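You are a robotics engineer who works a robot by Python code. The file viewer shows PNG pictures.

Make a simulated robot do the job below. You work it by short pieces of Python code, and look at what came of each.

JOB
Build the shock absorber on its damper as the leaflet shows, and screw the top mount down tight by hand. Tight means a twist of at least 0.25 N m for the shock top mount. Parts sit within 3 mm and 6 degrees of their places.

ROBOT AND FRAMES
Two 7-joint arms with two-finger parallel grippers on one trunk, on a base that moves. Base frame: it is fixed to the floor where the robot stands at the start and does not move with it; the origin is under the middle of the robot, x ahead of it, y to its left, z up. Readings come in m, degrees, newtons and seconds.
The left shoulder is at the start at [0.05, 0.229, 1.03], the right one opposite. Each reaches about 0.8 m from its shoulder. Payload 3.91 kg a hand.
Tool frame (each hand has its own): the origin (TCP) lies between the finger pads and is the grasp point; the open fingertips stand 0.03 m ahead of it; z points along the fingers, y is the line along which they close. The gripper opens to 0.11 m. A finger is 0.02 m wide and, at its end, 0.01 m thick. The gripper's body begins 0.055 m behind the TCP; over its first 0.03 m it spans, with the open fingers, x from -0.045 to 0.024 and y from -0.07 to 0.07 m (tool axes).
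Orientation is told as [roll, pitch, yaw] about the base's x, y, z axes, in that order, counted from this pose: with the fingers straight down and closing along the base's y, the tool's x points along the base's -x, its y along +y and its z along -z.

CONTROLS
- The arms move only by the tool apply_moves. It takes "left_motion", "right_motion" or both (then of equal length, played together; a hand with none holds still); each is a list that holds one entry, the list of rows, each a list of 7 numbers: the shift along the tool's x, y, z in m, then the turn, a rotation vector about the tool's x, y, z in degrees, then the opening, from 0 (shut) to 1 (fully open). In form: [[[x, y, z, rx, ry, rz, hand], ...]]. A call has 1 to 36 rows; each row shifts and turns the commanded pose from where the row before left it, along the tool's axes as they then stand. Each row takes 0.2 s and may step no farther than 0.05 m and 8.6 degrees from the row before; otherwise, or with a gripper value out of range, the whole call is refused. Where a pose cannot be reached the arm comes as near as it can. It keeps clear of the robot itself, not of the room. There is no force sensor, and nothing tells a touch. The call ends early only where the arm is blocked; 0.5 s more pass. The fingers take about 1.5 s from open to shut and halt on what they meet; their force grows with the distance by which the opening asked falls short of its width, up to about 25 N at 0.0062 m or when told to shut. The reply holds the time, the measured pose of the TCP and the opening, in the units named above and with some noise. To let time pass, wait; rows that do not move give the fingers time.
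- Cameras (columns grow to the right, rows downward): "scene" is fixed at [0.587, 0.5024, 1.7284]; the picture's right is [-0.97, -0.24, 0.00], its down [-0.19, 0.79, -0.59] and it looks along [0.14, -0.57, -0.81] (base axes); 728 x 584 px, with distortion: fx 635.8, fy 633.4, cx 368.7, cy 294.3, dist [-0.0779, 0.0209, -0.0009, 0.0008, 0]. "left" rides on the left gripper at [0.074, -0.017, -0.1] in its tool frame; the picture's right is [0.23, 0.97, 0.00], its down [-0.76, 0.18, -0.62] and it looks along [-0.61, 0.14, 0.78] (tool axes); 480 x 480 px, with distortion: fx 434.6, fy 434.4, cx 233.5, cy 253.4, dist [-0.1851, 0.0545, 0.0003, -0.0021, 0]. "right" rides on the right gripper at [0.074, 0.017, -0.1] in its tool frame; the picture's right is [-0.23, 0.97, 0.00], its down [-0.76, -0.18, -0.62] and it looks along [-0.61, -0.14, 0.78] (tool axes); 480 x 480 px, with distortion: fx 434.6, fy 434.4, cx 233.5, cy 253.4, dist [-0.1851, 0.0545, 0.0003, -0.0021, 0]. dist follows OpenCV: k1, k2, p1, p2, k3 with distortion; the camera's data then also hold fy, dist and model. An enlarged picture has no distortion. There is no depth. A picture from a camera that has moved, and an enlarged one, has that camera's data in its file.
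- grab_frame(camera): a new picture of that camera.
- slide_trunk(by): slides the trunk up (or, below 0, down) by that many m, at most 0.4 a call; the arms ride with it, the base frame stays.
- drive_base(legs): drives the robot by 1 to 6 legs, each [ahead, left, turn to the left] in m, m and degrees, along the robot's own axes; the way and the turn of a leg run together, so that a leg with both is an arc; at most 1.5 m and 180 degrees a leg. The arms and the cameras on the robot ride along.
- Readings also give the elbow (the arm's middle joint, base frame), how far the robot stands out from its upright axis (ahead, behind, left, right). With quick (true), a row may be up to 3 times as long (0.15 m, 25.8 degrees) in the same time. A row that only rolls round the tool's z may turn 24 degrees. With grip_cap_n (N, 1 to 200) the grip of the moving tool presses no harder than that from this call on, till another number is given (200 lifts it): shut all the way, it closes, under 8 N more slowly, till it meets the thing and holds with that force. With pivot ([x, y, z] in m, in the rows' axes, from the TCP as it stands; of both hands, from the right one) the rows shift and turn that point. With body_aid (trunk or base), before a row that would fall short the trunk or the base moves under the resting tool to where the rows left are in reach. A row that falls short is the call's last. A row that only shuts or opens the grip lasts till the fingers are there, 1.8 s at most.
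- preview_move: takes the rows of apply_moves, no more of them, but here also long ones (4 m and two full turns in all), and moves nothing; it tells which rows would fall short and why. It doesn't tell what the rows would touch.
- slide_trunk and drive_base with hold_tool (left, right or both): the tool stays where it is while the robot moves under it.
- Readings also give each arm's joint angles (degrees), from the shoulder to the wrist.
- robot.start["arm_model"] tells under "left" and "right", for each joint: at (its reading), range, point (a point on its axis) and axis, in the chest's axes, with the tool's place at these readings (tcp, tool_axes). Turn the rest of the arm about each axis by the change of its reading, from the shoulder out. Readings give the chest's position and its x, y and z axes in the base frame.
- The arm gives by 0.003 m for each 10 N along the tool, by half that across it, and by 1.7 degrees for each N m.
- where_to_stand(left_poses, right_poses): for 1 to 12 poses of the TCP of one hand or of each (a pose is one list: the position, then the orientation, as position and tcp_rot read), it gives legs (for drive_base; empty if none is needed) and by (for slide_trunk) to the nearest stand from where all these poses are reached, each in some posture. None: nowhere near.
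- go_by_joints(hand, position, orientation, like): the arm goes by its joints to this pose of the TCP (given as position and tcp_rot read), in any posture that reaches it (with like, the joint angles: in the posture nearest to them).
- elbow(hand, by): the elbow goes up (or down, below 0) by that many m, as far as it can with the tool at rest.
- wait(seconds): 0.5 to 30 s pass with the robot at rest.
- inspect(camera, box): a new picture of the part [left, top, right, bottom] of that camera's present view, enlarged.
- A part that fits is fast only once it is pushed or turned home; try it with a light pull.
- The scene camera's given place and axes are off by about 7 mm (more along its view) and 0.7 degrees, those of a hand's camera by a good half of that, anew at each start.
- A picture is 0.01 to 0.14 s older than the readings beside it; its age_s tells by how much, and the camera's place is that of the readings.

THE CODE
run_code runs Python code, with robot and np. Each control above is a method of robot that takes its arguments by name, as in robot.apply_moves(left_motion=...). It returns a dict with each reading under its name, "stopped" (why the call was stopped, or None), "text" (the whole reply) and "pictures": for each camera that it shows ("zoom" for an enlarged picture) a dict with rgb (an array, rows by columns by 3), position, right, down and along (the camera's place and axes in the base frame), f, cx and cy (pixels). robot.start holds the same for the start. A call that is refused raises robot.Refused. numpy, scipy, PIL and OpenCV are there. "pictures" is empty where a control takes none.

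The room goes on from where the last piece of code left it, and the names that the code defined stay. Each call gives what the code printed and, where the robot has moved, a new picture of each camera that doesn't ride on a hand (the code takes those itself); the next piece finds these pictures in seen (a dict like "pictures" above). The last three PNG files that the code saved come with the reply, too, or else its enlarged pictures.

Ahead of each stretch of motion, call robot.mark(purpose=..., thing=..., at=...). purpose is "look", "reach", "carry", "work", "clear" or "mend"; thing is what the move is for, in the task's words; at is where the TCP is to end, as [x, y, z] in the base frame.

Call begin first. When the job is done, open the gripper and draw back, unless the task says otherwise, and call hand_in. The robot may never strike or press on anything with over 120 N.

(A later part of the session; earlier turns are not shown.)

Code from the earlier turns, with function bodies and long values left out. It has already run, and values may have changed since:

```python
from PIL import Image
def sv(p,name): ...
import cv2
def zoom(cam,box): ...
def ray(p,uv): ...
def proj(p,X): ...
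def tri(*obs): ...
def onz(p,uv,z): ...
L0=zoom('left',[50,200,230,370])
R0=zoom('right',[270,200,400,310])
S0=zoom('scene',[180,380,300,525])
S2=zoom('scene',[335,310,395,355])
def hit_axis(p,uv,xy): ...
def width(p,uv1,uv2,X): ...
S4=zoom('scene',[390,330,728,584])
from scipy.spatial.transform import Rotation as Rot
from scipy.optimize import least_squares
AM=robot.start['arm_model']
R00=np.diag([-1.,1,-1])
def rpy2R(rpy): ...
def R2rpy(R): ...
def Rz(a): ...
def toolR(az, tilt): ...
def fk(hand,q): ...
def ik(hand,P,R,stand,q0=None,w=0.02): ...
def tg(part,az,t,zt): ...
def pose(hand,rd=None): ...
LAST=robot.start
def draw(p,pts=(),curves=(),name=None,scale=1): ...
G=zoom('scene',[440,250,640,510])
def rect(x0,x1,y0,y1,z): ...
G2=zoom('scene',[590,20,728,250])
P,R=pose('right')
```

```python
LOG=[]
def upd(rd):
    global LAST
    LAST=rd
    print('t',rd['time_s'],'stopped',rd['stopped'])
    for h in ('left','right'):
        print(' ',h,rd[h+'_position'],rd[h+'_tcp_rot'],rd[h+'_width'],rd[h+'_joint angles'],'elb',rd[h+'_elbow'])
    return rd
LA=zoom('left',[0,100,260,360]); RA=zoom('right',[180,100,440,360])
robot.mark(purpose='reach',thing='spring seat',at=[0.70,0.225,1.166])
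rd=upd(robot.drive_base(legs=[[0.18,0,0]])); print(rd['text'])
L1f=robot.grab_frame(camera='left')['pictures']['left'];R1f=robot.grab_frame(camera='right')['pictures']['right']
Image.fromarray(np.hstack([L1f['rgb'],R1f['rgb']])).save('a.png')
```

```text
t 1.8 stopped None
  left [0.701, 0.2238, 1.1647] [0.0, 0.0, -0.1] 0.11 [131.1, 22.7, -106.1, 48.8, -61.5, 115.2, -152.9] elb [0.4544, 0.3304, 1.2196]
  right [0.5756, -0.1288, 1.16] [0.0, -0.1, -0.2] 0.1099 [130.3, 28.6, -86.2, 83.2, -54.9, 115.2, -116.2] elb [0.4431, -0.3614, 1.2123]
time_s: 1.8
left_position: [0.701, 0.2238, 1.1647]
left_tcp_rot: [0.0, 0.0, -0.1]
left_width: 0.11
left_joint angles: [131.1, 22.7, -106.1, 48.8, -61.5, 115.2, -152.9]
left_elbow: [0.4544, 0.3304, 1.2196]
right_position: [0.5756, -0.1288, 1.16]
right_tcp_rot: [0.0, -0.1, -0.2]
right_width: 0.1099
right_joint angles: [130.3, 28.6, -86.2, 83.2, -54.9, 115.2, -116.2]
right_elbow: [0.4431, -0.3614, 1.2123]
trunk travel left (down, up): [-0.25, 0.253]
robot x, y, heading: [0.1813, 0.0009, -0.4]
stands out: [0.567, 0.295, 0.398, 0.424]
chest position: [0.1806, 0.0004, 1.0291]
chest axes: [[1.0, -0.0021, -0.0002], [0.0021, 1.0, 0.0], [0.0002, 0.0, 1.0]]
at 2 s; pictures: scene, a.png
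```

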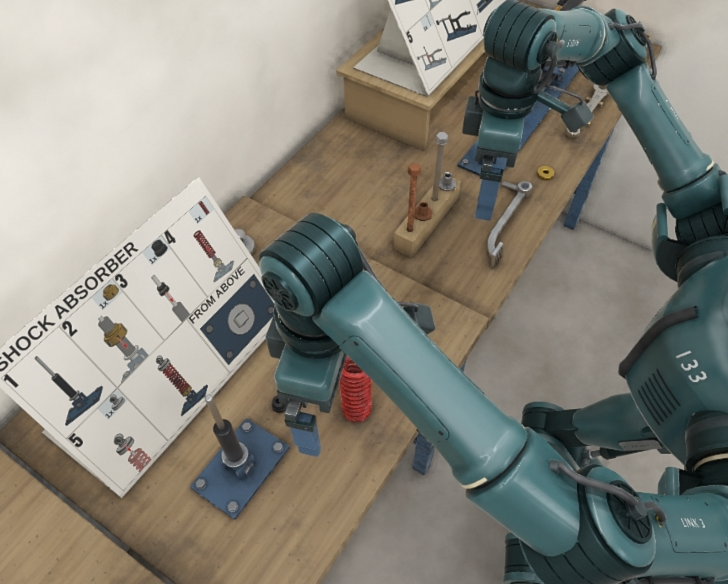

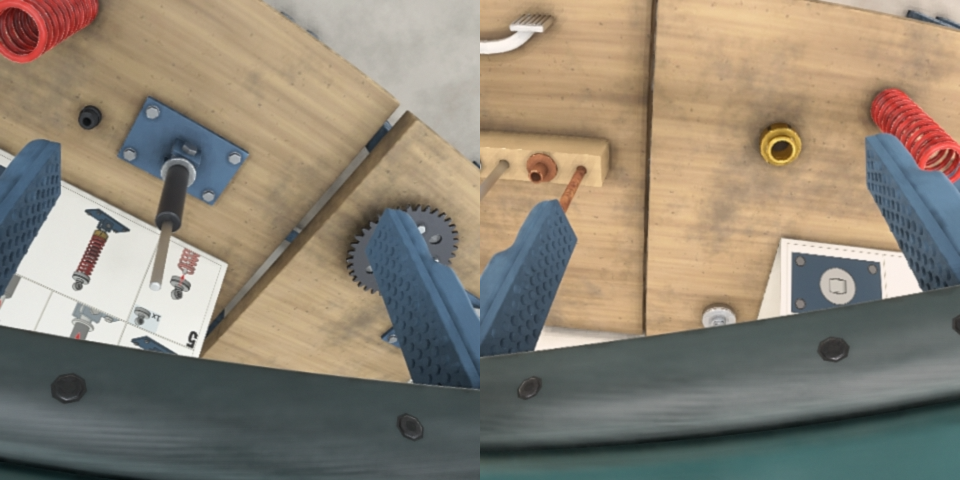

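```python
for i in range(6):
    g=robot.grab_frame(camera='left'); p=g['pictures']['left']
    print(p['position'],p['along'],g.get('left_position'),g.get('left_tcp_rot'),g.get('time_s'))
print(g.keys()); print(g['text'])
L1=zoom('left',[70,80,260,300]); R1=zoom('right',[265,110,335,180]); R1m=zoom('right',[200,235,330,345]);L1s=zoom('left',[0,0,130,140])
Image.fromarray(cv2.resize(L1['rgb'],None,fx=2,fy=2,interpolation=cv2.INTER_CUBIC)).save('a.png')
Image.fromarray(np.hstack([R1['rgb'],R1m['rgb'],L1s['rgb']])).save('b.png')
```

```text
[0.6274 0.2071 1.2661] [ 0.6082  0.1427 -0.7809] None None None
[0.6274 0.2071 1.2661] [ 0.6082  0.1427 -0.7809] None None None
[0.6274 0.2071 1.2661] [ 0.6082  0.1427 -0.7809] None None None
[0.6274 0.2071 1.2661] [ 0.6082  0.1427 -0.7809] None None None
[0.6274 0.2071 1.2661] [ 0.6082  0.1427 -0.7809] None None None
[0.6274 0.2071 1.2661] [ 0.6082  0.1427 -0.7809] None None None
dict_keys(['stopped', 'text', 'taken', 'pictures'])
taken
at 2 s; pictures: a.png, b.png
```

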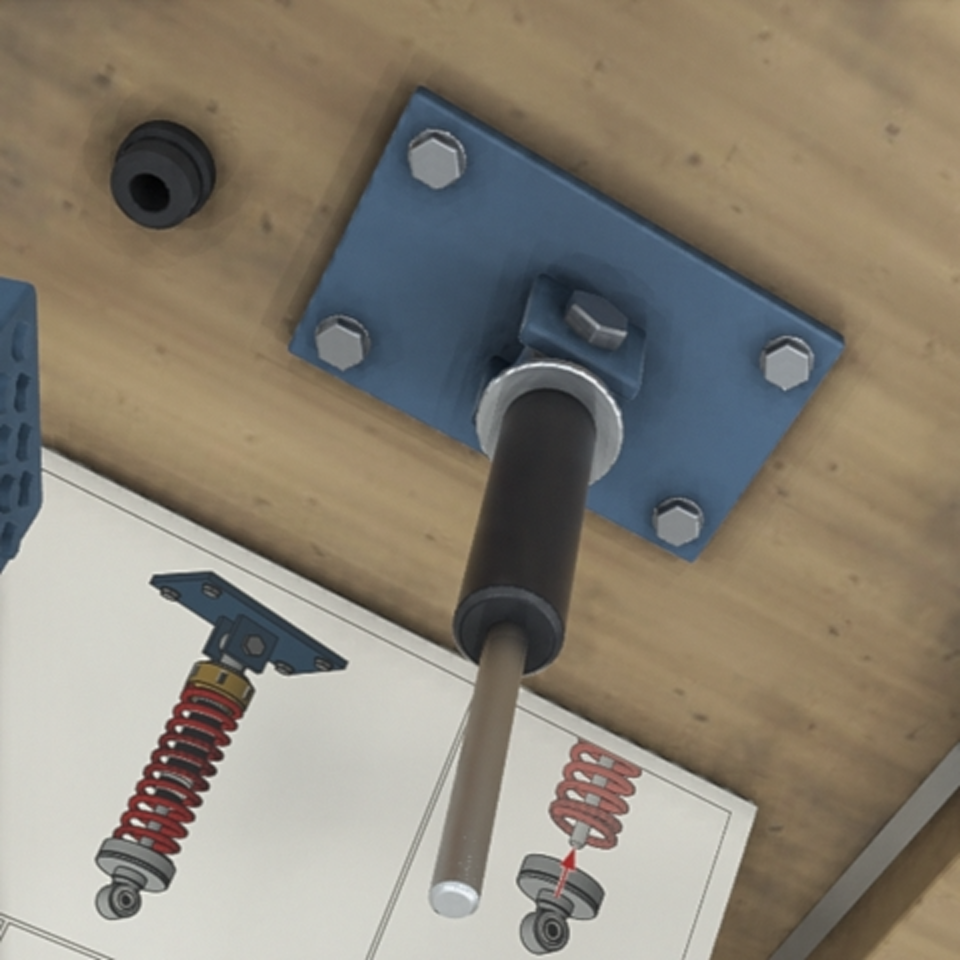

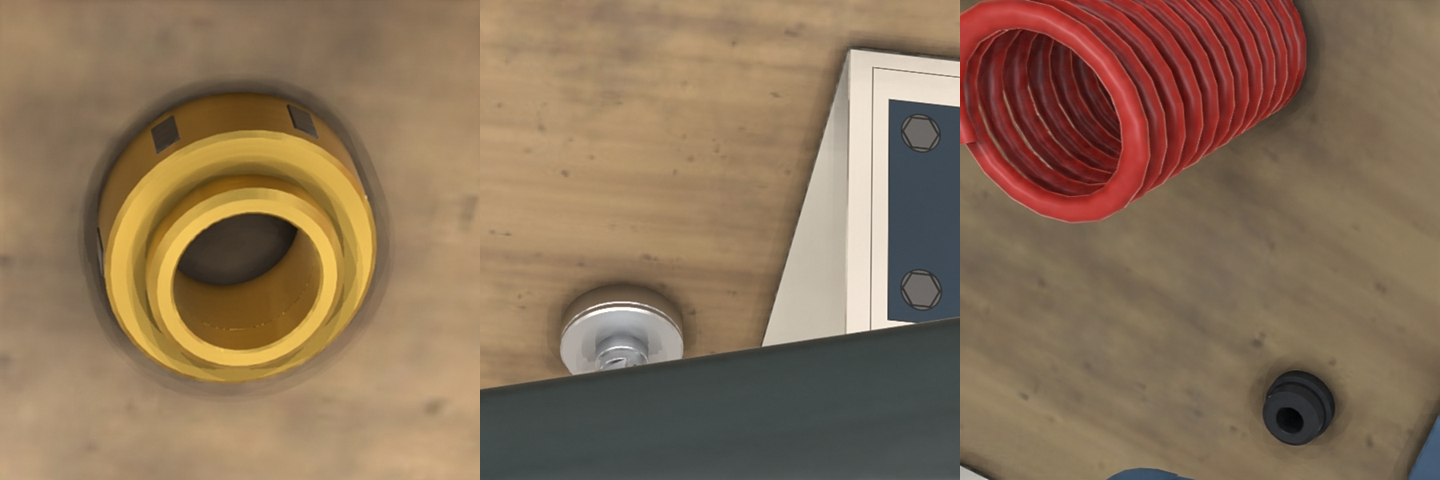

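```python
from scipy.interpolate import CubicSpline, PchipInterpolator
def camM(p): return np.stack([p['right'],p['down'],p['along']],1)
def orth(M):
    U,_,Vt=np.linalg.svd(M);return U@Vt
a_=np.radians(13.1);e_=np.arccos(0.7813)
CN={}
for h,s in (('left',1),('right',-1)):
    rt=np.array([s*np.sin(a_),np.cos(a_),0]); al=np.array([-np.sin(e_)*np.cos(a_),s*np.sin(e_)*np.sin(a_),np.cos(e_)])
    CN[h]=(np.array([0.074,-s*0.0172,-0.1]),np.stack([rt,np.cross(al,rt),al],1))
def tool_of(p,h):
    t,M=CN[h];R=orth(camM(p))@M.T;return np.array(p['position'])-R@t,R
def grab(c): return robot.grab_frame(camera=c)['pictures'][c]
def cur(h): return tool_of(grab(h),h)
for h in ('left','right'):
    P,R=cur(h);print(h,P.round(4),R2rpy(R).round(2))
def rows_from(poses,grips):
    out=[]
    for (P0,R0_),(P1,R1_),g in zip(poses[:-1],poses[1:],grips):
        out.append([*map(float,R0_.T@(P1-P0)),*map(float,Rot.from_matrix(R0_.T@R1_).as_rotvec(degrees=True)),float(g)])
    return out
def ease(n,r=0.25):
    t=(np.arange(n)+.5)/n; v=np.minimum(1,np.minimum(t,1-t)/r+0.15); s=np.r_[0,np.cumsum(v)]; return s/s[-1]
def path(start,keys,n,g0,g1=None,r=0.25):
    # start: (P,R); keys: list of (s,P,az,tilt); az/tilt of the start given as keys[0]
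    ss=[k[0] for k in keys]
    f=PchipInterpolator(ss,np.array([[*k[1],k[2],k[3]] for k in keys],float))
    dR=Rot.from_matrix(start[1]@toolR(keys[0][2],keys[0][3]).T).as_rotvec()
    S=ease(n,r);poses=[]
    for s in S:
        v=f(s);poses.append((v[:3],Rot.from_rotvec(dR*(1-s)).as_matrix()@toolR(v[3],v[4])))
    g1=g0 if g1 is None else g1
    rows=rows_from(poses,g0+(g1-g0)*S[1:])
    a=np.array(rows);print('rows',n,'max step',np.linalg.norm(a[:,:3],axis=1).max().round(4),np.linalg.norm(a[:,3:6],axis=1).max().round(2))
    return rows,poses
PL,RL=cur('left');PR,RR=cur('right')
rowsL,posL=path((PL,RL),[(0,PL,180,0),(0.5,(0.70,0.06,1.09),265,25),(0.78,(0.68,-0.045,0.98),312,46),(1,(0.69,-0.058,0.875),330,55)],28,1,0.72)
rowsR,posR=path((PR,RR),[(0,PR,180,0),(0.6,(0.63,-0.28,1.16),188,-11),(1,(0.64,-0.30,1.16),190,-12)],28,1)
pv=robot.preview_move(left_motion=[rowsL],right_motion=[rowsR]);print(pv['text'])
```

```text
left [0.7014 0.2244 1.1661] [ 0.03 -0.03  0.08]
right [ 0.5771 -0.1274  1.162 ] [ 0.04  0.09 -0.18]
rows 28 max step 0.0271 8.91
rows 28 max step 0.0149 1.26
every row is in reach
at 2 s; pictures: scene
```

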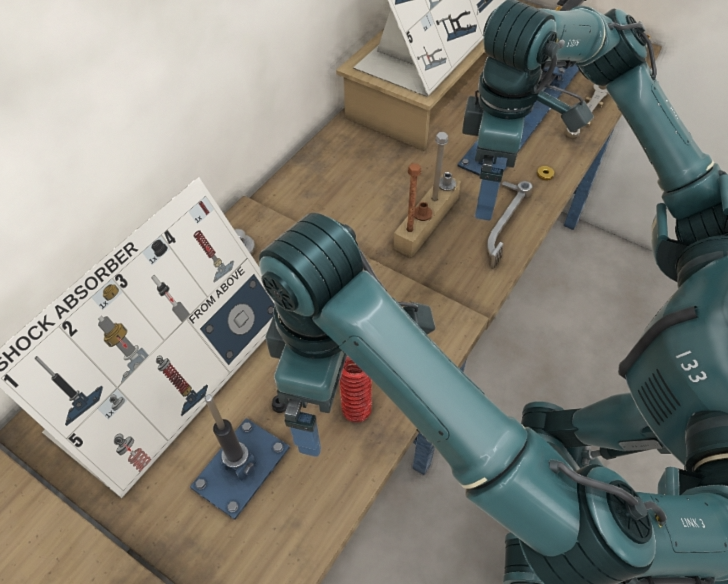

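```python
rowsL,posL=path((PL,RL),[(0,PL,180,0),(0.5,(0.70,0.06,1.09),265,25),(0.78,(0.68,-0.045,0.98),312,46),(1,(0.69,-0.058,0.875),330,55)],30,1,0.72)
rowsR,posR=path((PR,RR),[(0,PR,180,0),(0.6,(0.63,-0.28,1.16),188,-11),(1,(0.64,-0.30,1.16),190,-12)],30,1)
robot.mark(purpose='reach',thing='spring seat',at=[0.69,-0.058,0.875])
rd=upd(robot.apply_moves(left_motion=[rowsL],right_motion=[rowsR])); print(rd['text'][-300:])
L2f=grab('left');R2f=grab('right')
for h in ('left','right'):
    P,R=cur(h);print(h,P.round(4),R2rpy(R).round(2))
print(R2rpy(posL[-1][1]))
Image.fromarray(np.hstack([L2f['rgb'],R2f['rgb']])).save('a.png')
```

```text
rows 30 max step 0.0254 8.32
rows 30 max step 0.0142 1.2
t 9.7 stopped None
  left [0.6898, -0.0572, 0.8729] [-0.2, 55.4, 149.6] 0.0795 [100.5, 17.7, -110.0, 108.6, -145.8, 53.6, 88.8] elb [0.5256, 0.3045, 1.0762]
  right [0.6396, -0.3018, 1.1588] [-0.3, -11.9, 10.2] 0.1099 [139.9, 47.5, -105.0, 80.0, -65.5, 106.7, -156.9] elb [0.3775, -0.4449, 1.1926]
 joints allow a turn about the tool's z of: [340.0, -10.0]
trunk travel left (down, up): [-0.25, 0.253]
robot x, y, heading: [0.1792, 0.0027, -0.1]
stands out: [0.561, 0.295, 0.366, 0.512]
chest position: [0.1811, 0.0003, 1.0287]
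chest axes: [[1.0, -0.0021, 0.0], [0.0021, 1.0, 0.0], [0.0, 0.0, 1.0]]
left [ 0.6908 -0.0579  0.8736] [ -0.21  55.36 149.61]
right [ 0.6415 -0.3028  1.1611] [ -0.15 -11.95  10.21]
[  0.  55. 150.]
at 10 s; pictures: scene, a.png
```

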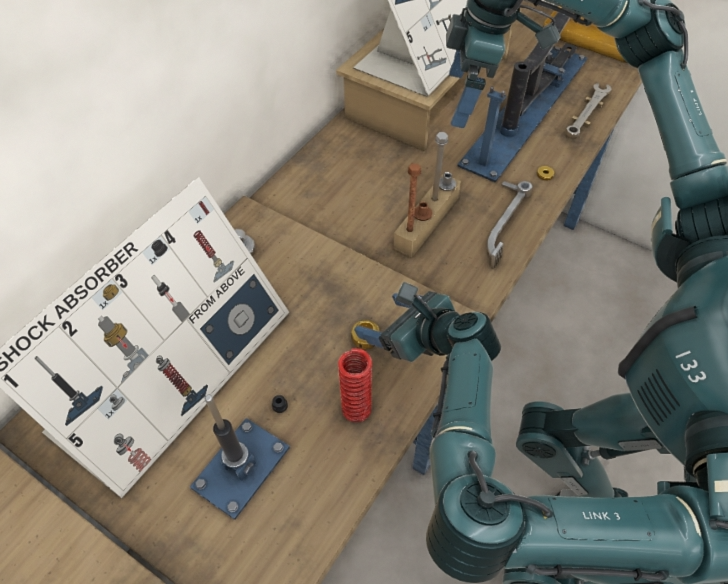

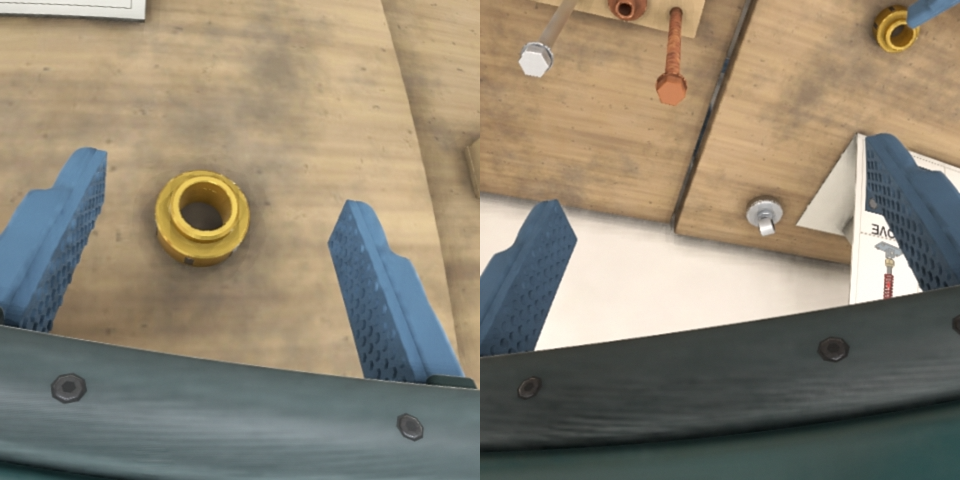

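```python
L2=zoom('left',[140,155,265,280]); L2c=zoom('left',[105,0,185,60]); R2=zoom('right',[385,0,455,65]); R2m=zoom('right',[250,180,320,250]); R2c=zoom('right',[300,115,420,250])
Sc=zoom('scene',[258,288,318,338])
Image.fromarray(np.vstack([np.hstack([L2['rgb'],L2c['rgb'],R2['rgb']]),np.hstack([R2m['rgb'],R2c['rgb'],Sc['rgb'][50:530,124:604]])])).save('a.png')
```

```text
at 10 s; pictures: a.png
```

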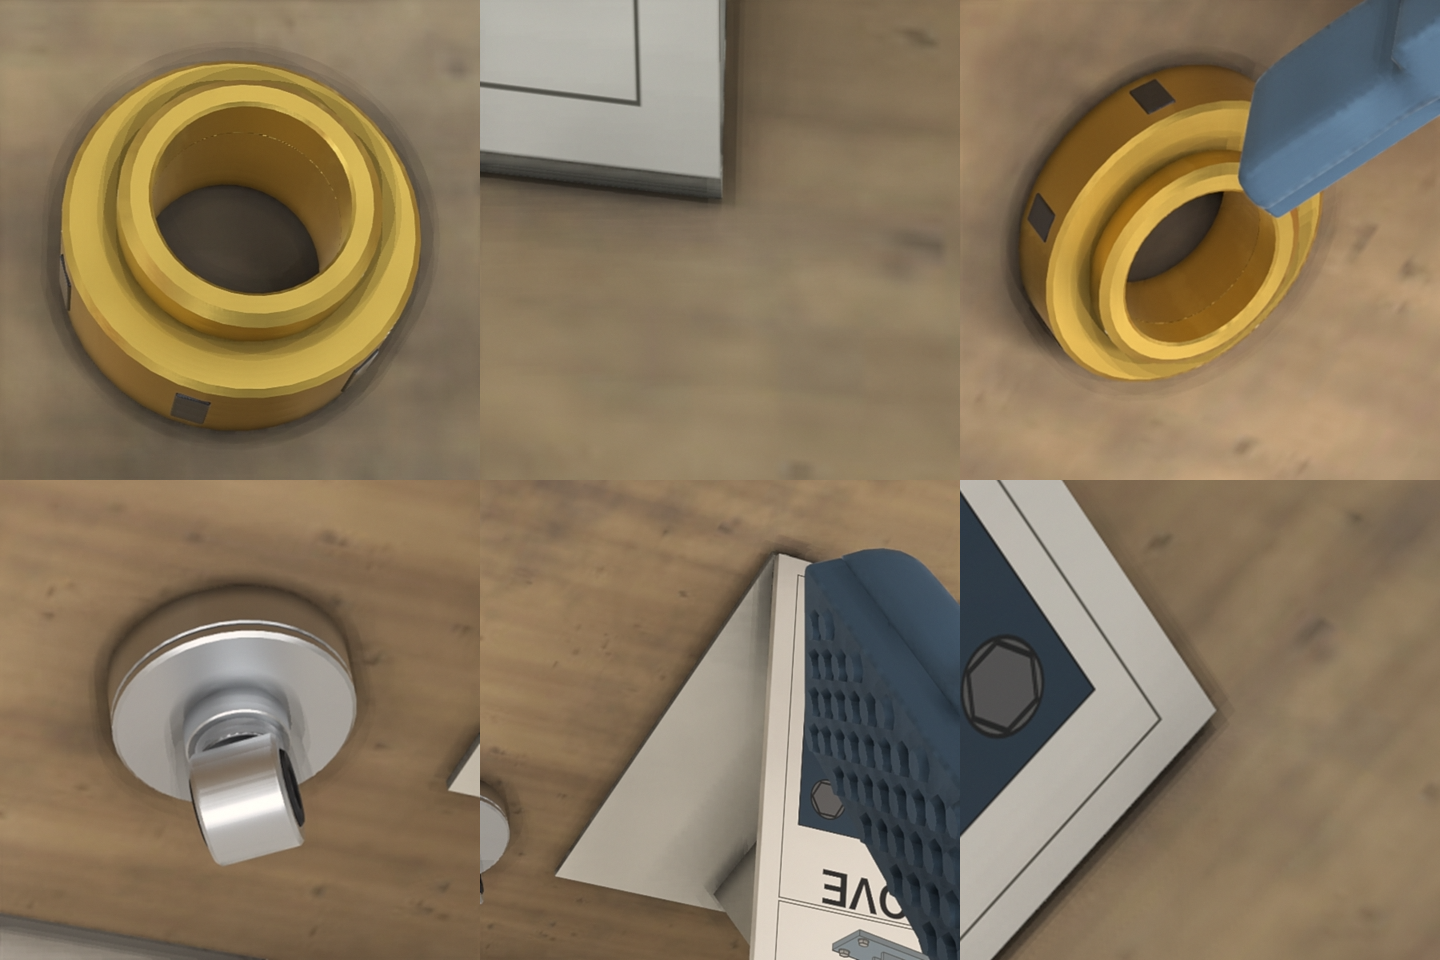

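```python
from scipy.ndimage import map_coordinates, gaussian_filter
def circ(C,r,n=(0,0,1),a0=0,a1=360,k=90):
    n=np.array(n,float);n/=np.linalg.norm(n);e1=np.array([1.,0,0])-n*n[0];e1/=np.linalg.norm(e1);e2=np.cross(n,e1)
    t=np.radians(np.linspace(a0,a1,k));return np.array(C)+r*(np.outer(np.cos(t),e1)+np.outer(np.sin(t),e2))
def edges(p,pts,w,sign=0,sig=1.0,thr=3):
    im=gaussian_filter(p['rgb'].astype(float),(sig,sig,0));uv=proj(p,pts)
    tg_=np.gradient(uv,axis=0);nr=np.stack([tg_[:,1],-tg_[:,0]],1);nr/=np.linalg.norm(nr,axis=1)[:,None]
    if np.mean(np.sum(nr*(uv-uv.mean(0)),1))<0: nr=-nr
    s=np.arange(-w,w+.01,.25);out=[]
    for u,n in zip(uv,nr):
        q=u+np.outer(s,n)
        if q.min()<1 or q[:,0].max()>im.shape[1]-2 or q[:,1].max()>im.shape[0]-2: continue
        pr=np.stack([map_coordinates(im[...,c],[q[:,1],q[:,0]],order=1) for c in range(3)],1)
        pr=gaussian_filter(pr,(2,0),mode='nearest');d=np.gradient(pr,axis=0)*4
        g=np.linalg.norm(d,axis=1) if sign==0 else sign*d.sum(1)/1.73
        i=np.argmax(g)
        if 0<i<len(s)-1 and g[i]>thr: out.append(q[i])
    return np.array(out)
def fitc(p,C,r,w=6,sign=0,a0=0,a1=360,fixr=False,it=3,thr=2):
    C=np.array(C,float)
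    for k in range(it):
        e=edges(p,circ(C,r,a0=a0,a1=a1),w if k==0 else max(2.5,w/2),sign,thr=thr)
        Q=np.array([(lambda o,d:o+d*(C[2]-o[2])/d[2])(*ray(p,u)) for u in e])[:,:2]
        f=lambda v:(np.linalg.norm(Q-v[:2],axis=1)-(r if fixr else v[2]))*1000
        o=least_squares(f,[C[0],C[1],r],loss='cauchy',f_scale=.12,x_scale=.001);C[:2]=o.x[:2];r=r if fixr else o.x[2]
    return C,r,round(float(np.median(abs(o.fun))),3),len(e)
OBS=[]
def addc(cam,p,name,uv,z,r,**k):
    C,r,res,n=fitc(p,onz(p,uv,z),r,**k)
    OBS.append((cam,p,name,proj(p,C),r/np.linalg.norm(C-p['position'])));print(name,cam,C.round(4),round(r*1000,2),res,n,proj(p,C).round(1))
    return C,r
def addp(cam,p,name,uv): OBS.append((cam,p,name,np.array(uv,float),None))
ims=[]
for cam,p,uv in (('scene',S2,(371,247)),('right',R0,(166,269)),('right',R1,(248,281)),('left',L2,(252,198)),('right',R2,(241,266))):
    C,r=addc(cam,p,'seat',uv,0.792,0.0137,sign=1); ims.append(draw(p,[C],[circ(C,r)])[:480,:480] if cam!='scene' else draw(p,[C],[circ(C,r)])[:480,130:610])
for n,a,b,c in [('A',(238,103),(517,264),(436,160)),('B',(192,180),(394,184),(341,342)),('C',(420,189),(335,502),(787,363)),('D',(367,257),(209,412),(678,522)),('bump',(94,124),(520,80),(149,192)),('body',(268,379),(297,188),(509,632))]:
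    addp('left',L0,n,a);addp('scene',S0,n,b);addp('left',L1,n,(np.array(c)+.5)/2-.5)
addp('scene',S0,'rod',(244,72));addp('left',L1,'rod',(np.array((455,899))+.5)/2-.5)
addp('scene',Sc,'lf',(1215-960+124,710-480+50));addp('left',L2c,'lf',(720-480,178));addp('right',R1m,'lf',(371,50));addp('right',R2c,'lf',(779-480,554-480))
addp('scene',Sc,'lf2',(1160-960+124,719-480+50));addp('left',L2c,'lf2',(639-480,103));addp('right',R1m,'lf2',(873-480,68));addp('right',R2c,'lf2',(799-480,575-480))
COR={c:np.zeros(6) for c in ('scene','left','right')}
def cor(p,cam,c=None):
    c=COR[cam] if c is None else c
    M=orth(camM(p));M2=M@Rot.from_rotvec(c[3:]).as_matrix();q=dict(p)
    q.update(position=np.array(p['position'])+M@c[:3],right=M2[:,0],down=M2[:,1],along=M2[:,2]);return q
FT={}
def BA(extra=None,verbose=True):
    names=sorted({o[2] for o in OBS});rn=sorted({o[2] for o in OBS if o[4]})
    X0=[FT[n] if n in FT else tri(*[(o[1],o[3]) for o in OBS if o[2]==n])[0] for n in names]
    cams=['scene','left','right']
    def un(v): return {c:v[6*i:6*i+6] for i,c in enumerate(cams)},{n:v[18+3*i:21+3*i] for i,n in enumerate(names)},dict(zip(rn,v[18+3*len(names):]))
    def f(v):
        cc,X,rr=un(v);out=[]
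        for cam,p,n,uv,ra in OBS:
            q=cor(p,cam,cc[cam]);d=np.linalg.norm(X[n]-q['position']);sg=np.hypot(0.7,0.00012*p['f']/d)
            out+=list((proj(q,X[n])-uv)/sg)
            if ra: out.append((rr[n]/d-ra)*p['f']/0.5)
        out+=list(cc['scene']/[.005,.005,.009,.008,.008,.008])
        for c in cams[1:]: out+=list(cc[c]/[.003,.003,.004,.005,.005,.005])
        m=(X['A']+X['B']+X['C']+X['D'])/4
        for n in 'ABCD': out.append((X[n][2]-m[2])/1e-4)
        for n in ('rod','body'): out+=list((X[n]-m)[:2]/1.5e-4)
        if extra: out+=list(extra(cc,X))
        return np.array(out)
    v0=np.r_[np.concatenate([COR[c] for c in cams]),np.ravel(X0),[0.01]*len(rn)]
    o=least_squares(f,v0,x_scale=.001,loss='soft_l1');cc,X,rr=un(o.x);COR.update(cc);FT.update(X)
    sd=np.sqrt(np.diag(np.linalg.inv(o.jac.T@o.jac)));sc,sX,_=un(sd)
    if verbose:
        print('rms',np.sqrt(np.mean(o.fun**2)).round(2),'max',abs(o.fun).max().round(1))
        for c in cams: print(c,(cc[c][:3]*1000).round(1),np.degrees(cc[c][3:]).round(2),'+-',(sc[c][:3]*1000).round(1),np.degrees(sc[c][3:]).round(2))
        for n in names: print(n,X[n].round(4),(sX[n]*1000).round(1),round(rr.get(n,0)*1000,2))
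BA()
Image.fromarray(np.vstack([np.hstack(ims[:3]),np.hstack(ims[3:]+[ims[0]*0])])).save('a.png')
```

```text
seat scene [ 0.7344 -0.0819  0.792 ] 13.42 0.05 90 [369.7 245.9]
seat right [ 0.7347 -0.0842  0.792 ] 13.11 0.115 90 [168.3 269. ]
seat right [ 0.7351 -0.0819  0.792 ] 13.25 0.033 90 [246.  281.9]
seat left [ 0.7313 -0.0761  0.792 ] 13.28 0.06 90 [252.7 199.1]
seat right [ 0.7397 -0.0845  0.792 ] 13.28 0.028 90 [239.  267.8]
rms 1.01 max 7.7
scene [ 0.  -0.9 -7.8] [-0.11 -0.08  0.03] +- [2.2 1.8 3.3] [0.1  0.12 0.12]
left [ 3.  -4.3  0.4] [0.06 0.07 0.12] +- [0.8 1.2 2.2] [0.14 0.07 0.08]
right [-1.3  7.7 -9.7] [ 0.55  0.07 -0.63] +- [2.1 2.8 1.9] [0.25 0.2  0.22]
A [0.8212 0.1587 0.7694] [1.2 0.7 2.8] 0
B [0.8823 0.1375 0.7694] [1.3 0.7 2.8] 0
C [0.8591 0.2675 0.7694] [1.4 0.7 2.8] 0
D [0.9203 0.2461 0.7694] [1.4 0.7 2.8] 0
body [0.8708 0.2024 0.9146] [1.3 0.7 2.4] 0
bump [0.8429 0.085  0.782 ] [1.2 0.9 2.7] 0
lf [ 0.8855 -0.0993  0.7644] [1.3 0.8 2.3] 0
lf2 [ 0.8916 -0.0919  0.7705] [1.3 0.8 2.3] 0
rod [0.8707 0.2025 1.0062] [1.3 0.7 2.2] 0
seat [ 0.736  -0.0821  0.7881] [1.2 0.8 2.5] 13.61
at 10 s; pictures: a.png
```

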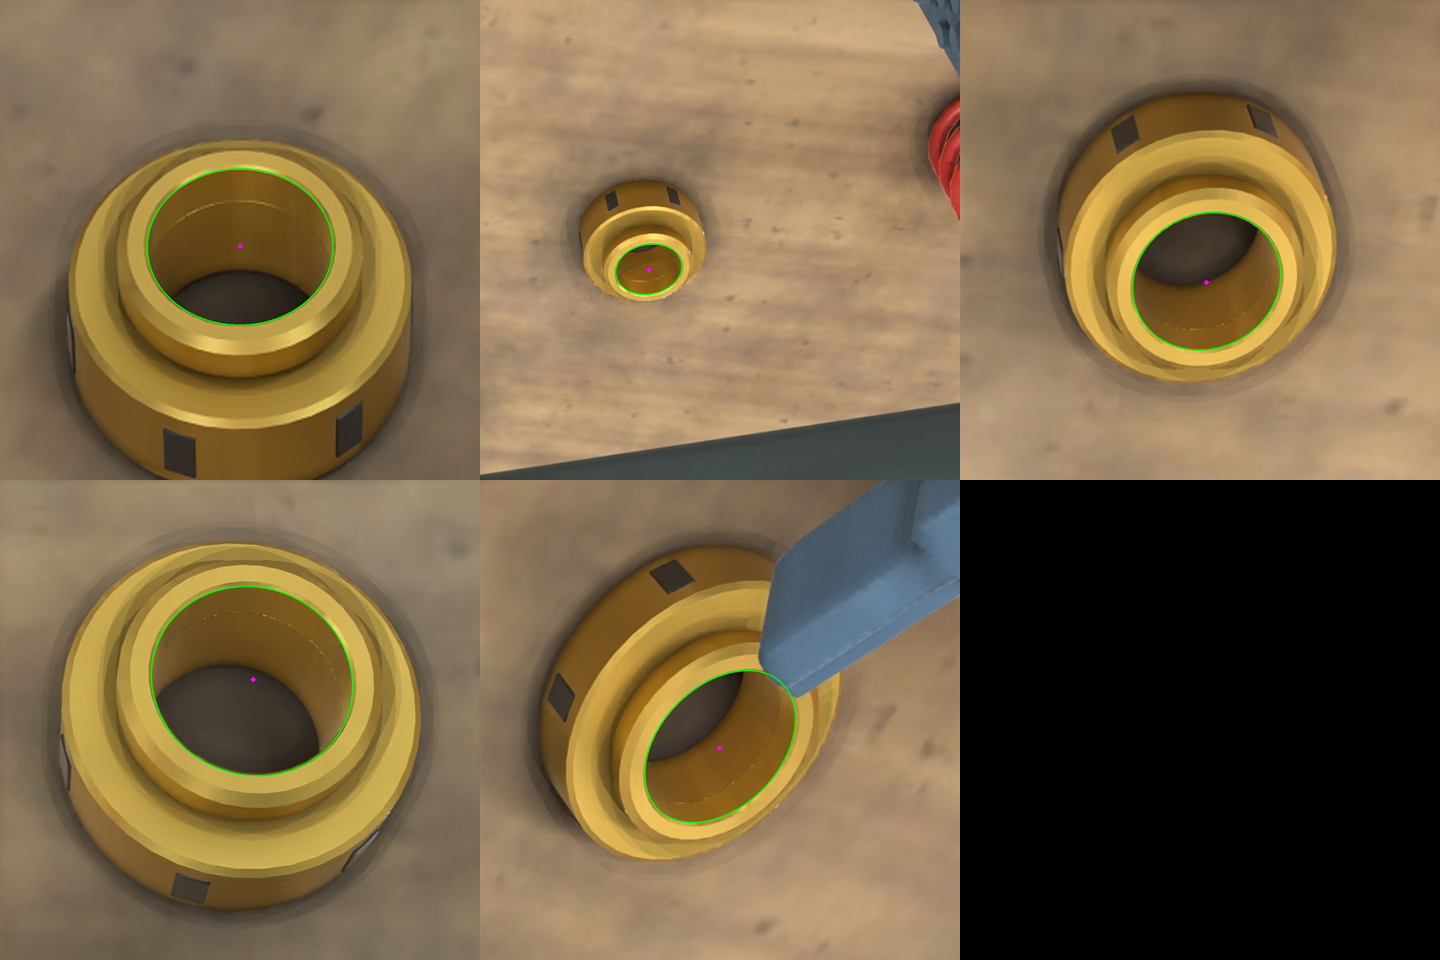

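```python
ST={}
def skey(cam,p): return (cam,)+tuple(np.round(p['position'],4))
def cor(p,cam,c=None,s=None):
    c=COR[cam] if c is None else c
    s=ST.get(skey(cam,p),np.zeros(6)) if s is None else s
    M=orth(camM(p));M2=Rot.from_rotvec(s[3:]).as_matrix()@M@Rot.from_rotvec(c[3:]).as_matrix();q=dict(p)
    q.update(position=np.array(p['position'])+M@c[:3]+s[:3],right=M2[:,0],down=M2[:,1],along=M2[:,2]);return q
RAD={}
def BA(extra=None,verbose=True):
    names=sorted({o[2] for o in OBS});rn=sorted({o[2] for o in OBS if o[4]});sk=sorted({skey(o[0],o[1]) for o in OBS if o[0]!='scene'})
    X0=[FT[n] if n in FT else tri(*[(o[1],o[3]) for o in OBS if o[2]==n])[0] for n in names]
    cams=['scene','left','right'];i1=18+3*len(names);i2=i1+len(rn)
    def un(v): return {c:v[6*i:6*i+6] for i,c in enumerate(cams)},{n:v[18+3*i:21+3*i] for i,n in enumerate(names)},dict(zip(rn,v[i1:i2])),{k:v[i2+6*i:i2+6*i+6] for i,k in enumerate(sk)}
    keys=[skey(o[0],o[1]) for o in OBS]
    def f(v):
        cc,X,rr,ss=un(v);out=[];cache={}
        for (cam,p,n,uv,ra),k in zip(OBS,keys):
            if id(p) not in cache: cache[id(p)]=cor(p,cam,cc[cam],ss.get(k,np.zeros(6)))
            q=cache[id(p)];d=np.linalg.norm(X[n]-q['position']);sg=np.hypot(0.7,0.0001*p['f']/d)
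            out+=list((proj(q,X[n])-uv)/sg)
            if ra: out.append((rr[n]/d-ra)*p['f']/0.6)
        out+=list(cc['scene']/[.005,.005,.009,.008,.008,.008])
        for c in cams[1:]: out+=list(cc[c]/[.003,.003,.004,.005,.005,.005])
        for k in sk: out+=list(ss[k]/[.001,.001,.001,.0012,.0012,.0012])
        m=(X['A']+X['B']+X['C']+X['D'])/4
        for n in 'ABCD': out.append((X[n][2]-m[2])/1e-4)
        for n in ('rod','body'): out+=list((X[n]-m)[:2]/1.5e-4)
        if extra: out+=list(extra(cc,X))
        return np.array(out)
    v0=np.r_[np.concatenate([COR[c] for c in cams]),np.ravel(X0),[RAD.get(n,0.01) for n in rn],np.concatenate([ST.get(k,np.zeros(6)) for k in sk])]
    o=least_squares(f,v0,x_scale=.001,loss='soft_l1',f_scale=2,max_nfev=25);cc,X,rr,ss=un(o.x);COR.update(cc);FT.update(X);ST.update(ss);RAD.update(rr)
    sd=np.sqrt(np.diag(np.linalg.inv(o.jac.T@o.jac)));sc,sX,_,_=un(sd)
    if verbose:
        print('rms',np.sqrt(np.mean(o.fun**2)).round(2),'max',abs(o.fun).max().round(1))
        for c in cams: print(c,(cc[c][:3]*1000).round(1),np.degrees(cc[c][3:]).round(2),'+-',(sc[c][:3]*1000).round(1),np.degrees(sc[c][3:]).round(2))
        for n in names: print(n,X[n].round(4),(sX[n]*1000).round(1),round(rr.get(n,0)*1000,2))
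        for k in sk: print(k[0],np.array(k[1:]),(ss[k][:3]*1000).round(1),np.degrees(ss[k][3:]).round(2))
BA()
def fitz(p,C,r,w=6,sign=0,a0=0,a1=360,fixr=False,it=2):
    # coaxial circle: find its height (and radius) with the centre's xy fixed
    C=np.array(C,float)
    for k in range(it):
        e=edges(p,circ(C,r,a0=a0,a1=a1),w if k==0 else 3,sign,thr=1.5);RY=[ray(p,u) for u in e];o_=RY[0][0];D=np.array([d for _,d in RY])
        f=lambda v:(np.linalg.norm((o_+D*((v[0]-o_[2])/D[:,2:3]))[:,:2]-C[:2],axis=1)-(r if fixr else v[1]))*1000
        o=least_squares(f,[C[2],r],loss='cauchy',f_scale=.12,x_scale=.001);C[2]=o.x[0];r=r if fixr else o.x[1]
    return C,r,round(float(np.median(abs(o.fun))),3),len(e)
q=cor(L2,'left');C=FT['seat'];r=RAD['seat']
cs=[circ(C,r),(circ(C-[0,0,.008],r),(255,0,0)),(circ(C-[0,0,.028],r),(0,0,255)),(circ(C-[0,0,.028],.025),(0,0,255)),(circ(C-[0,0,.009],.025),(255,0,255))]
a=draw(q,[],cs,scale=2);b=draw(cor(S2,'scene'),[],cs,scale=2)[100:1060,300:1260]
Image.fromarray(np.hstack([a,b])).save('a.png')
```

```text
rms 0.36 max 1.3
scene [-1.2 -0.2 -1.9] [-0.14 -0.03  0.07] +- [2.5 2.  4.2] [0.1  0.14 0.16]
left [ 2.1 -3.8  2.6] [0.11 0.08 0.14] +- [1.3 1.5 2.8] [0.15 0.14 0.16]
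right [-0.5  1.  -4.4] [ 0.2   0.13 -0.28] +- [2.2 2.1 2.8] [0.18 0.19 0.23]
A [0.8209 0.1587 0.7707] [2.5 1.3 5.3] 0
B [0.8815 0.1376 0.7707] [2.9 1.4 5.3] 0
C [0.8586 0.2667 0.7707] [2.7 1.1 5.3] 0
D [0.9193 0.2454 0.7707] [3.1 1.2 5.3] 0
body [0.8701 0.2021 0.9151] [2.8 1.1 4.4] 0
bump [0.8423 0.0855 0.7833] [2.7 1.7 5.3] 0
lf [ 0.8849 -0.0988  0.7638] [2.3 1.2 3.1] 0
lf2 [ 0.891  -0.0914  0.7698] [2.3 1.2 3.1] 0
rod [0.87   0.2021 1.0061] [2.8 1.1 3.8] 0
seat [ 0.7363 -0.0815  0.7873] [1.8 1.2 3.1] 13.5
left [0.4461 0.2078 1.266 ] [0.3 0.2 0.2] [-0.02 -0.    0.01]
left [0.6274 0.2071 1.2661] [-0.4 -0.  -0.5] [ 0.03 -0.   -0.01]
left [ 0.6646 -0.023   0.9914] [ 0.2 -0.1  0.1] [-0.   -0.01 -0.  ]
right [ 0.3254 -0.1106  1.2621] [-0.3  0.3 -0.1] [0.01 0.02 0.01]
right [ 0.5033 -0.11    1.2621] [ 0.8 -0.8  0.3] [-0.02 -0.04  0.02]
right [ 0.5468 -0.3021  1.2436] [-0.6  0.3 -0.1] [ 0.01  0.04 -0.01]
at 10 s; pictures: a.png
```

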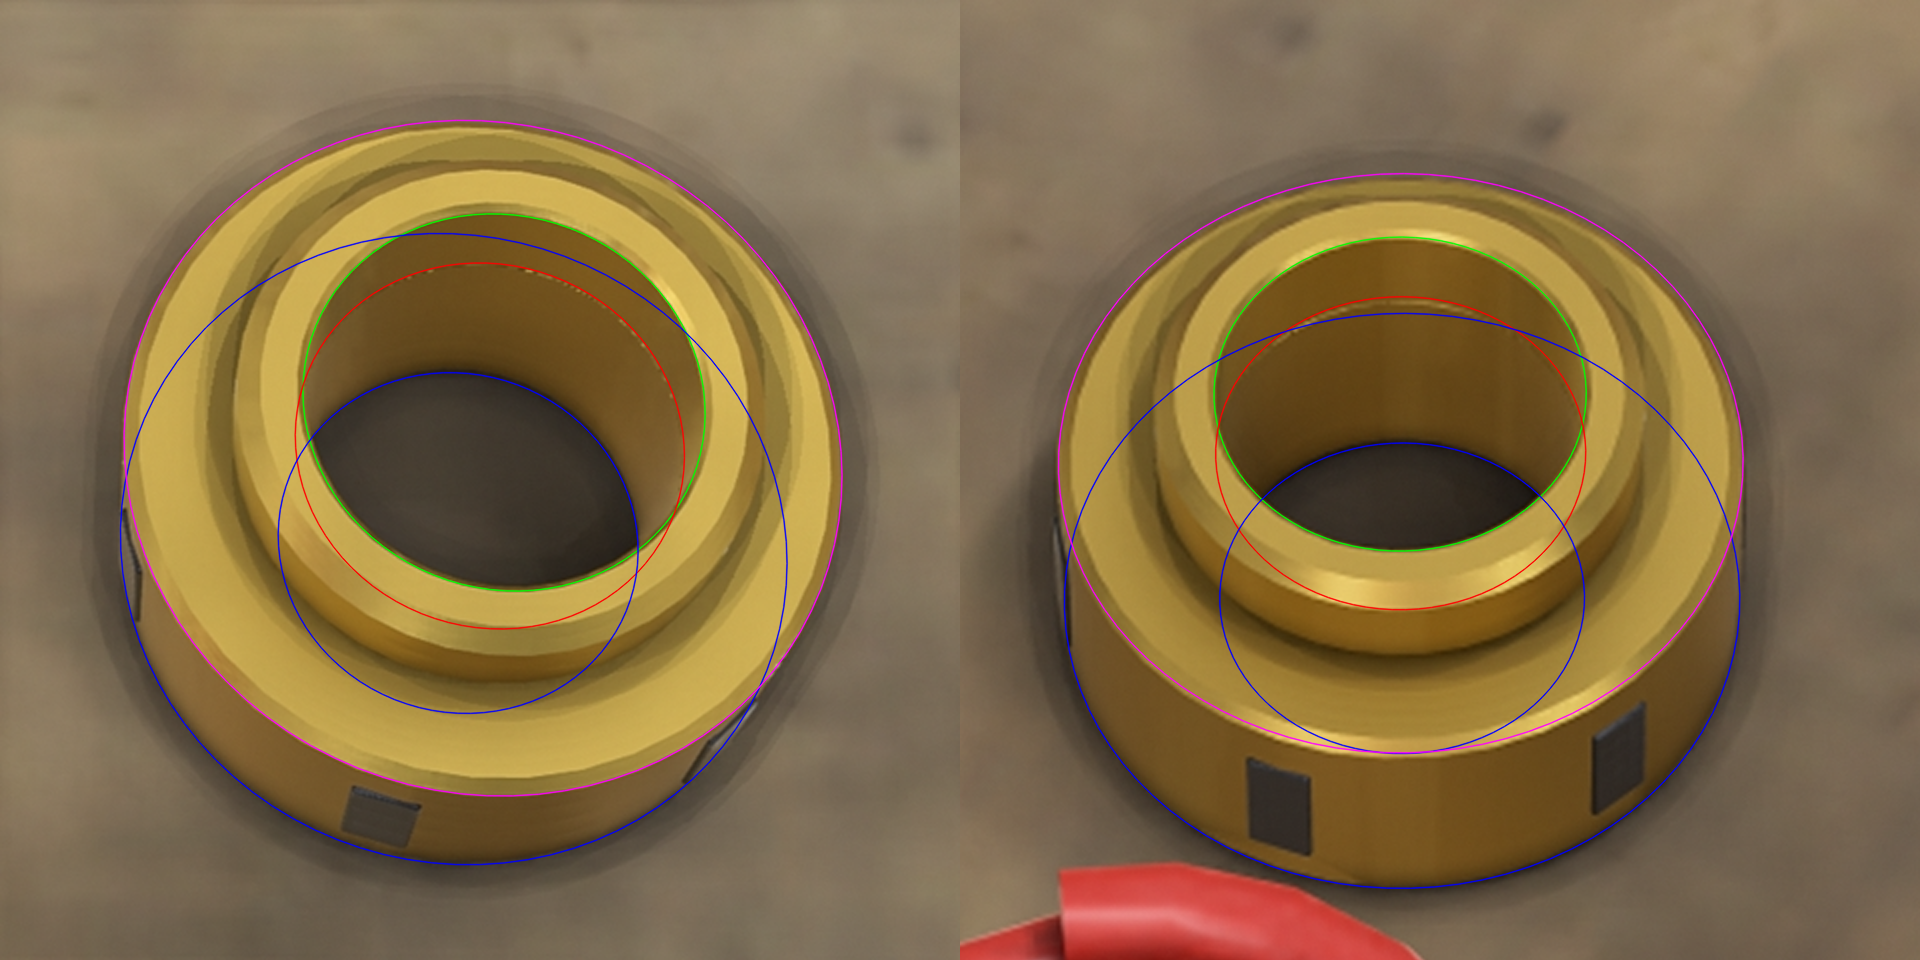

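```python
def fingers(p,h,w):
    P,R=tool_of(p,h);cs=[]
    for s in (1,-1):
        cs.append(np.array([P+R@np.array(v) for v in [(.01,s*w/2,-.02),(.01,s*w/2,.03),(-.01,s*w/2,.03),(-.01,s*w/2,-.02)]]))
        cs.append((np.array([P+R@np.array(v) for v in [(.01,s*w/2,.03),(.01,s*(w/2+.01),.03),(.01,s*(w/2+.01),0)]]),(255,255,0)))
    return cs
Fa=zoom('left',[20,135,140,255]);Fb=zoom('left',[305,185,425,305])
ims=[draw(cor(p,'left',s=np.zeros(6)),[],fingers(p,'left',0.0795),scale=2) for p in (Fa,Fb)]
Image.fromarray(np.hstack(ims)).save('a.png')
```

```text
at 10 s; pictures: a.png
```

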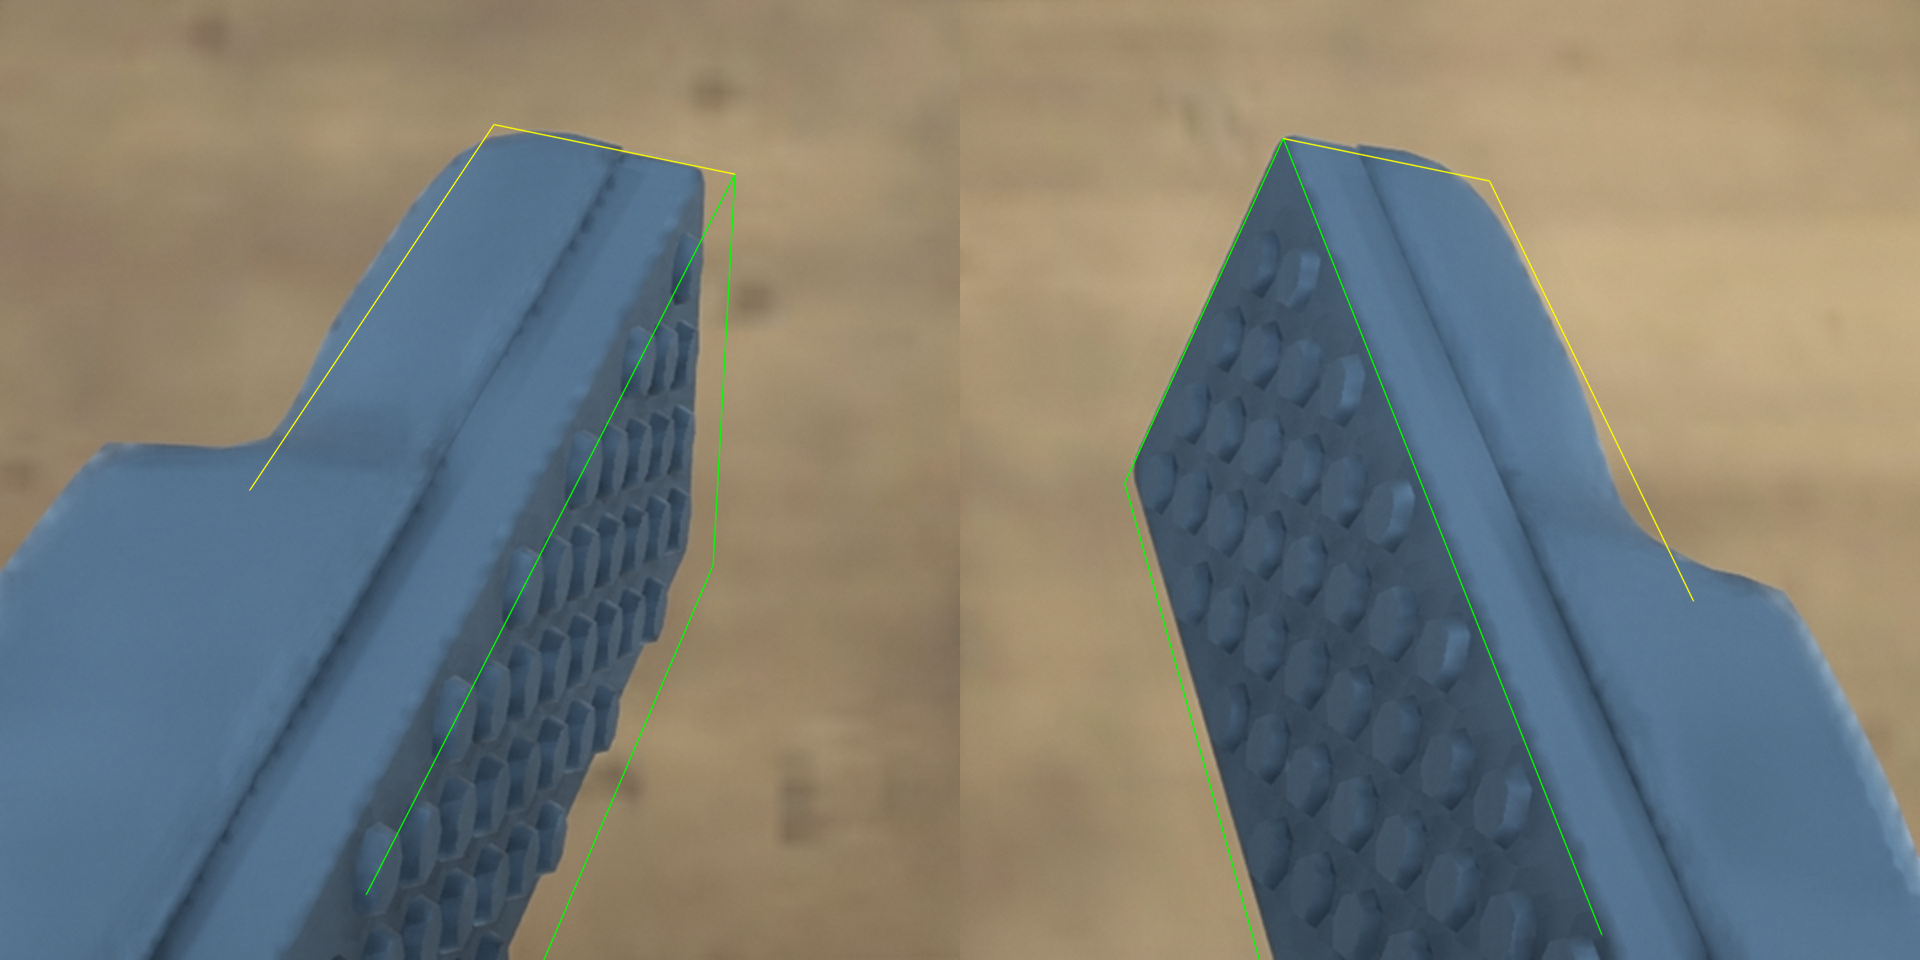

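```python
FO=[]  # finger corner observations: cam, picture, tool point, uv
for p,pt,uv in ((Fa,(.0097,-1,.0297),(703,170)),(Fa,(-.0097,-1,.0297),(686,552)),(Fb,(.0097,1,.0297),(326,136)),(Fb,(-.0097,1,.0297),(174,476))):
    FO.append(('left',p,np.array([pt[0],pt[1]*(0.0795/2+0.0006),pt[2]]),(np.array(uv)+.5)/2-.5))
def ex(cc,X):
    out=[]
    for cam,p,pt,uv in FO:
        P,R=tool_of(p,cam);out+=list((proj(cor(p,cam,cc[cam],np.zeros(6)),P+R@pt)-uv)/(p['f']*0.0006/0.15))
    return out
BA(ex)
CMD={'left':posL[-1],'right':posR[-1]};GR={'left':0.72,'right':1.0}
def azt(R):
    y=R[:,1]; az=np.degrees(np.arctan2(y[0],-y[1])); h=np.array([np.cos(np.radians(az)),np.sin(np.radians(az)),0])
    return az,np.degrees(np.arctan2(R[:,2]@h,-R[2,2]))
print(azt(CMD['left'][1]))
def plan(h,keys,n,g=None,r=0.25,az0=None):
    P,R=CMD[h];az,t=azt(R)
    az=az+360*np.round((keys[0][2]-az)/360) if az0 is None else az0
    return path((P,R),[(0,P,az,t)]+list(keys),n,GR[h],g,r)
def run(h,rows,poses=None,**k):
    rd=robot.apply_moves(**{h+'_motion':[rows]},**k)
    P,R=CMD[h]
    for w in rows: P,R=P+R@np.array(w[:3]),R@Rot.from_rotvec(w[3:6],degrees=True).as_matrix()
    CMD[h]=(P,R);GR[h]=rows[-1][6]
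    global LAST;LAST=rd
    Pm,Rm=pose(h,rd)
    print('t',rd['time_s'],'stopped',rd['stopped'],'| pos',Pm,'w',rd[h+'_width'],'| meas-cmd mm',((Pm-P)*1000).round(1),'deg',Rot.from_matrix(Rm@R.T).as_rotvec(degrees=True).round(2),'\n  q',rd[h+'_joint angles'],'elb',rd[h+'_elbow'],'chest',rd['chest position'])
    if rd['stopped']: print(rd['text'])
    return rd
ZT=FT['seat'][2]-0.028;print('table',ZT)
Rg=toolR(-30,55);Pg=np.array([*FT['seat'][:2],ZT+0.0195])-Rg[:,2]*0.018;print(Pg)
rows,_=plan('left',[(0.55,Pg+[-0.009,0.005,0.03],-30,55),(1,Pg,-30,55)],8,0.62)
print(robot.preview_move(left_motion=[rows])['text'])
robot.mark(purpose='reach',thing='spring seat',at=Pg.round(4).tolist())
rd=run('left',rows)
L3f=grab('left');S7=zoom('scene',[335,290,425,365]);sv(L3f,'a.png');sv(S7,'b.png')
```

```text
rms 0.36 max 1.1
scene [-1.6  0.1 -1.8] [-0.13  0.    0.12] +- [2.2 1.7 3.9] [0.09 0.12 0.13]
left [ 2.6 -3.4  3. ] [0.13 0.04 0.19] +- [0.4 0.5 1. ] [0.13 0.13 0.14]
right [-0.7  0.6 -4.5] [ 0.2   0.12 -0.29] +- [2.2 2.  1.9] [0.18 0.19 0.22]
A [0.8206 0.159  0.7713] [1.8 1.  3.9] 0
B [0.8812 0.1378 0.7713] [2.2 1.2 3.9] 0
C [0.8584 0.2668 0.7713] [2.1 1.  3.9] 0
D [0.919  0.2455 0.7714] [2.5 1.1 3.9] 0
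body [0.8698 0.2023 0.9156] [2.2 1.  2.9] 0
bump [0.8419 0.0859 0.784 ] [2.  1.5 3.9] 0
lf [ 0.8847 -0.099   0.7634] [1.5 1.1 1.8] 0
lf2 [ 0.8908 -0.0916  0.7694] [1.5 1.1 1.8] 0
rod [0.8698 0.2023 1.0065] [2.2 1.  2.3] 0
seat [ 0.7361 -0.0816  0.7868] [1.1 1.  1.8] 13.51
left [0.4461 0.2078 1.266 ] [0.3 0.2 0.3] [-0.02 -0.    0.01]
left [0.6274 0.2071 1.2661] [-0.6 -0.2 -0.5] [ 0.03  0.   -0.01]
left [ 0.6646 -0.023   0.9914] [0.3 0.1 0. ] [-0.   -0.01  0.  ]
right [ 0.3254 -0.1106  1.2621] [-0.3  0.3 -0.2] [0.01 0.02 0.01]
right [ 0.5033 -0.11    1.2621] [ 0.8 -0.7  0.3] [-0.02 -0.04  0.02]
right [ 0.5468 -0.3021  1.2436] [-0.6  0.3 -0.1] [ 0.01  0.04 -0.01]
(np.float64(-30.000000000000025), np.float64(55.0))
table 0.7587803201869678
[ 0.72331683 -0.07425628  0.7886047 ]
rows 8 max step 0.0174 0.0
every row is in reach
t 11.8 stopped None | pos [ 0.7252 -0.0753  0.7873] w 0.0689 | meas-cmd mm [ 1.9 -1.  -1.3] deg [ 0.1  -0.17 -0.35] 
  q [89.4, 11.5, -114.1, 94.3, -156.4, 47.1, 91.6] elb [0.5374, 0.2731, 1.0193] chest [0.1809, -0.0002, 1.0312]
at 12 s; pictures: scene, a.png, b.png
```

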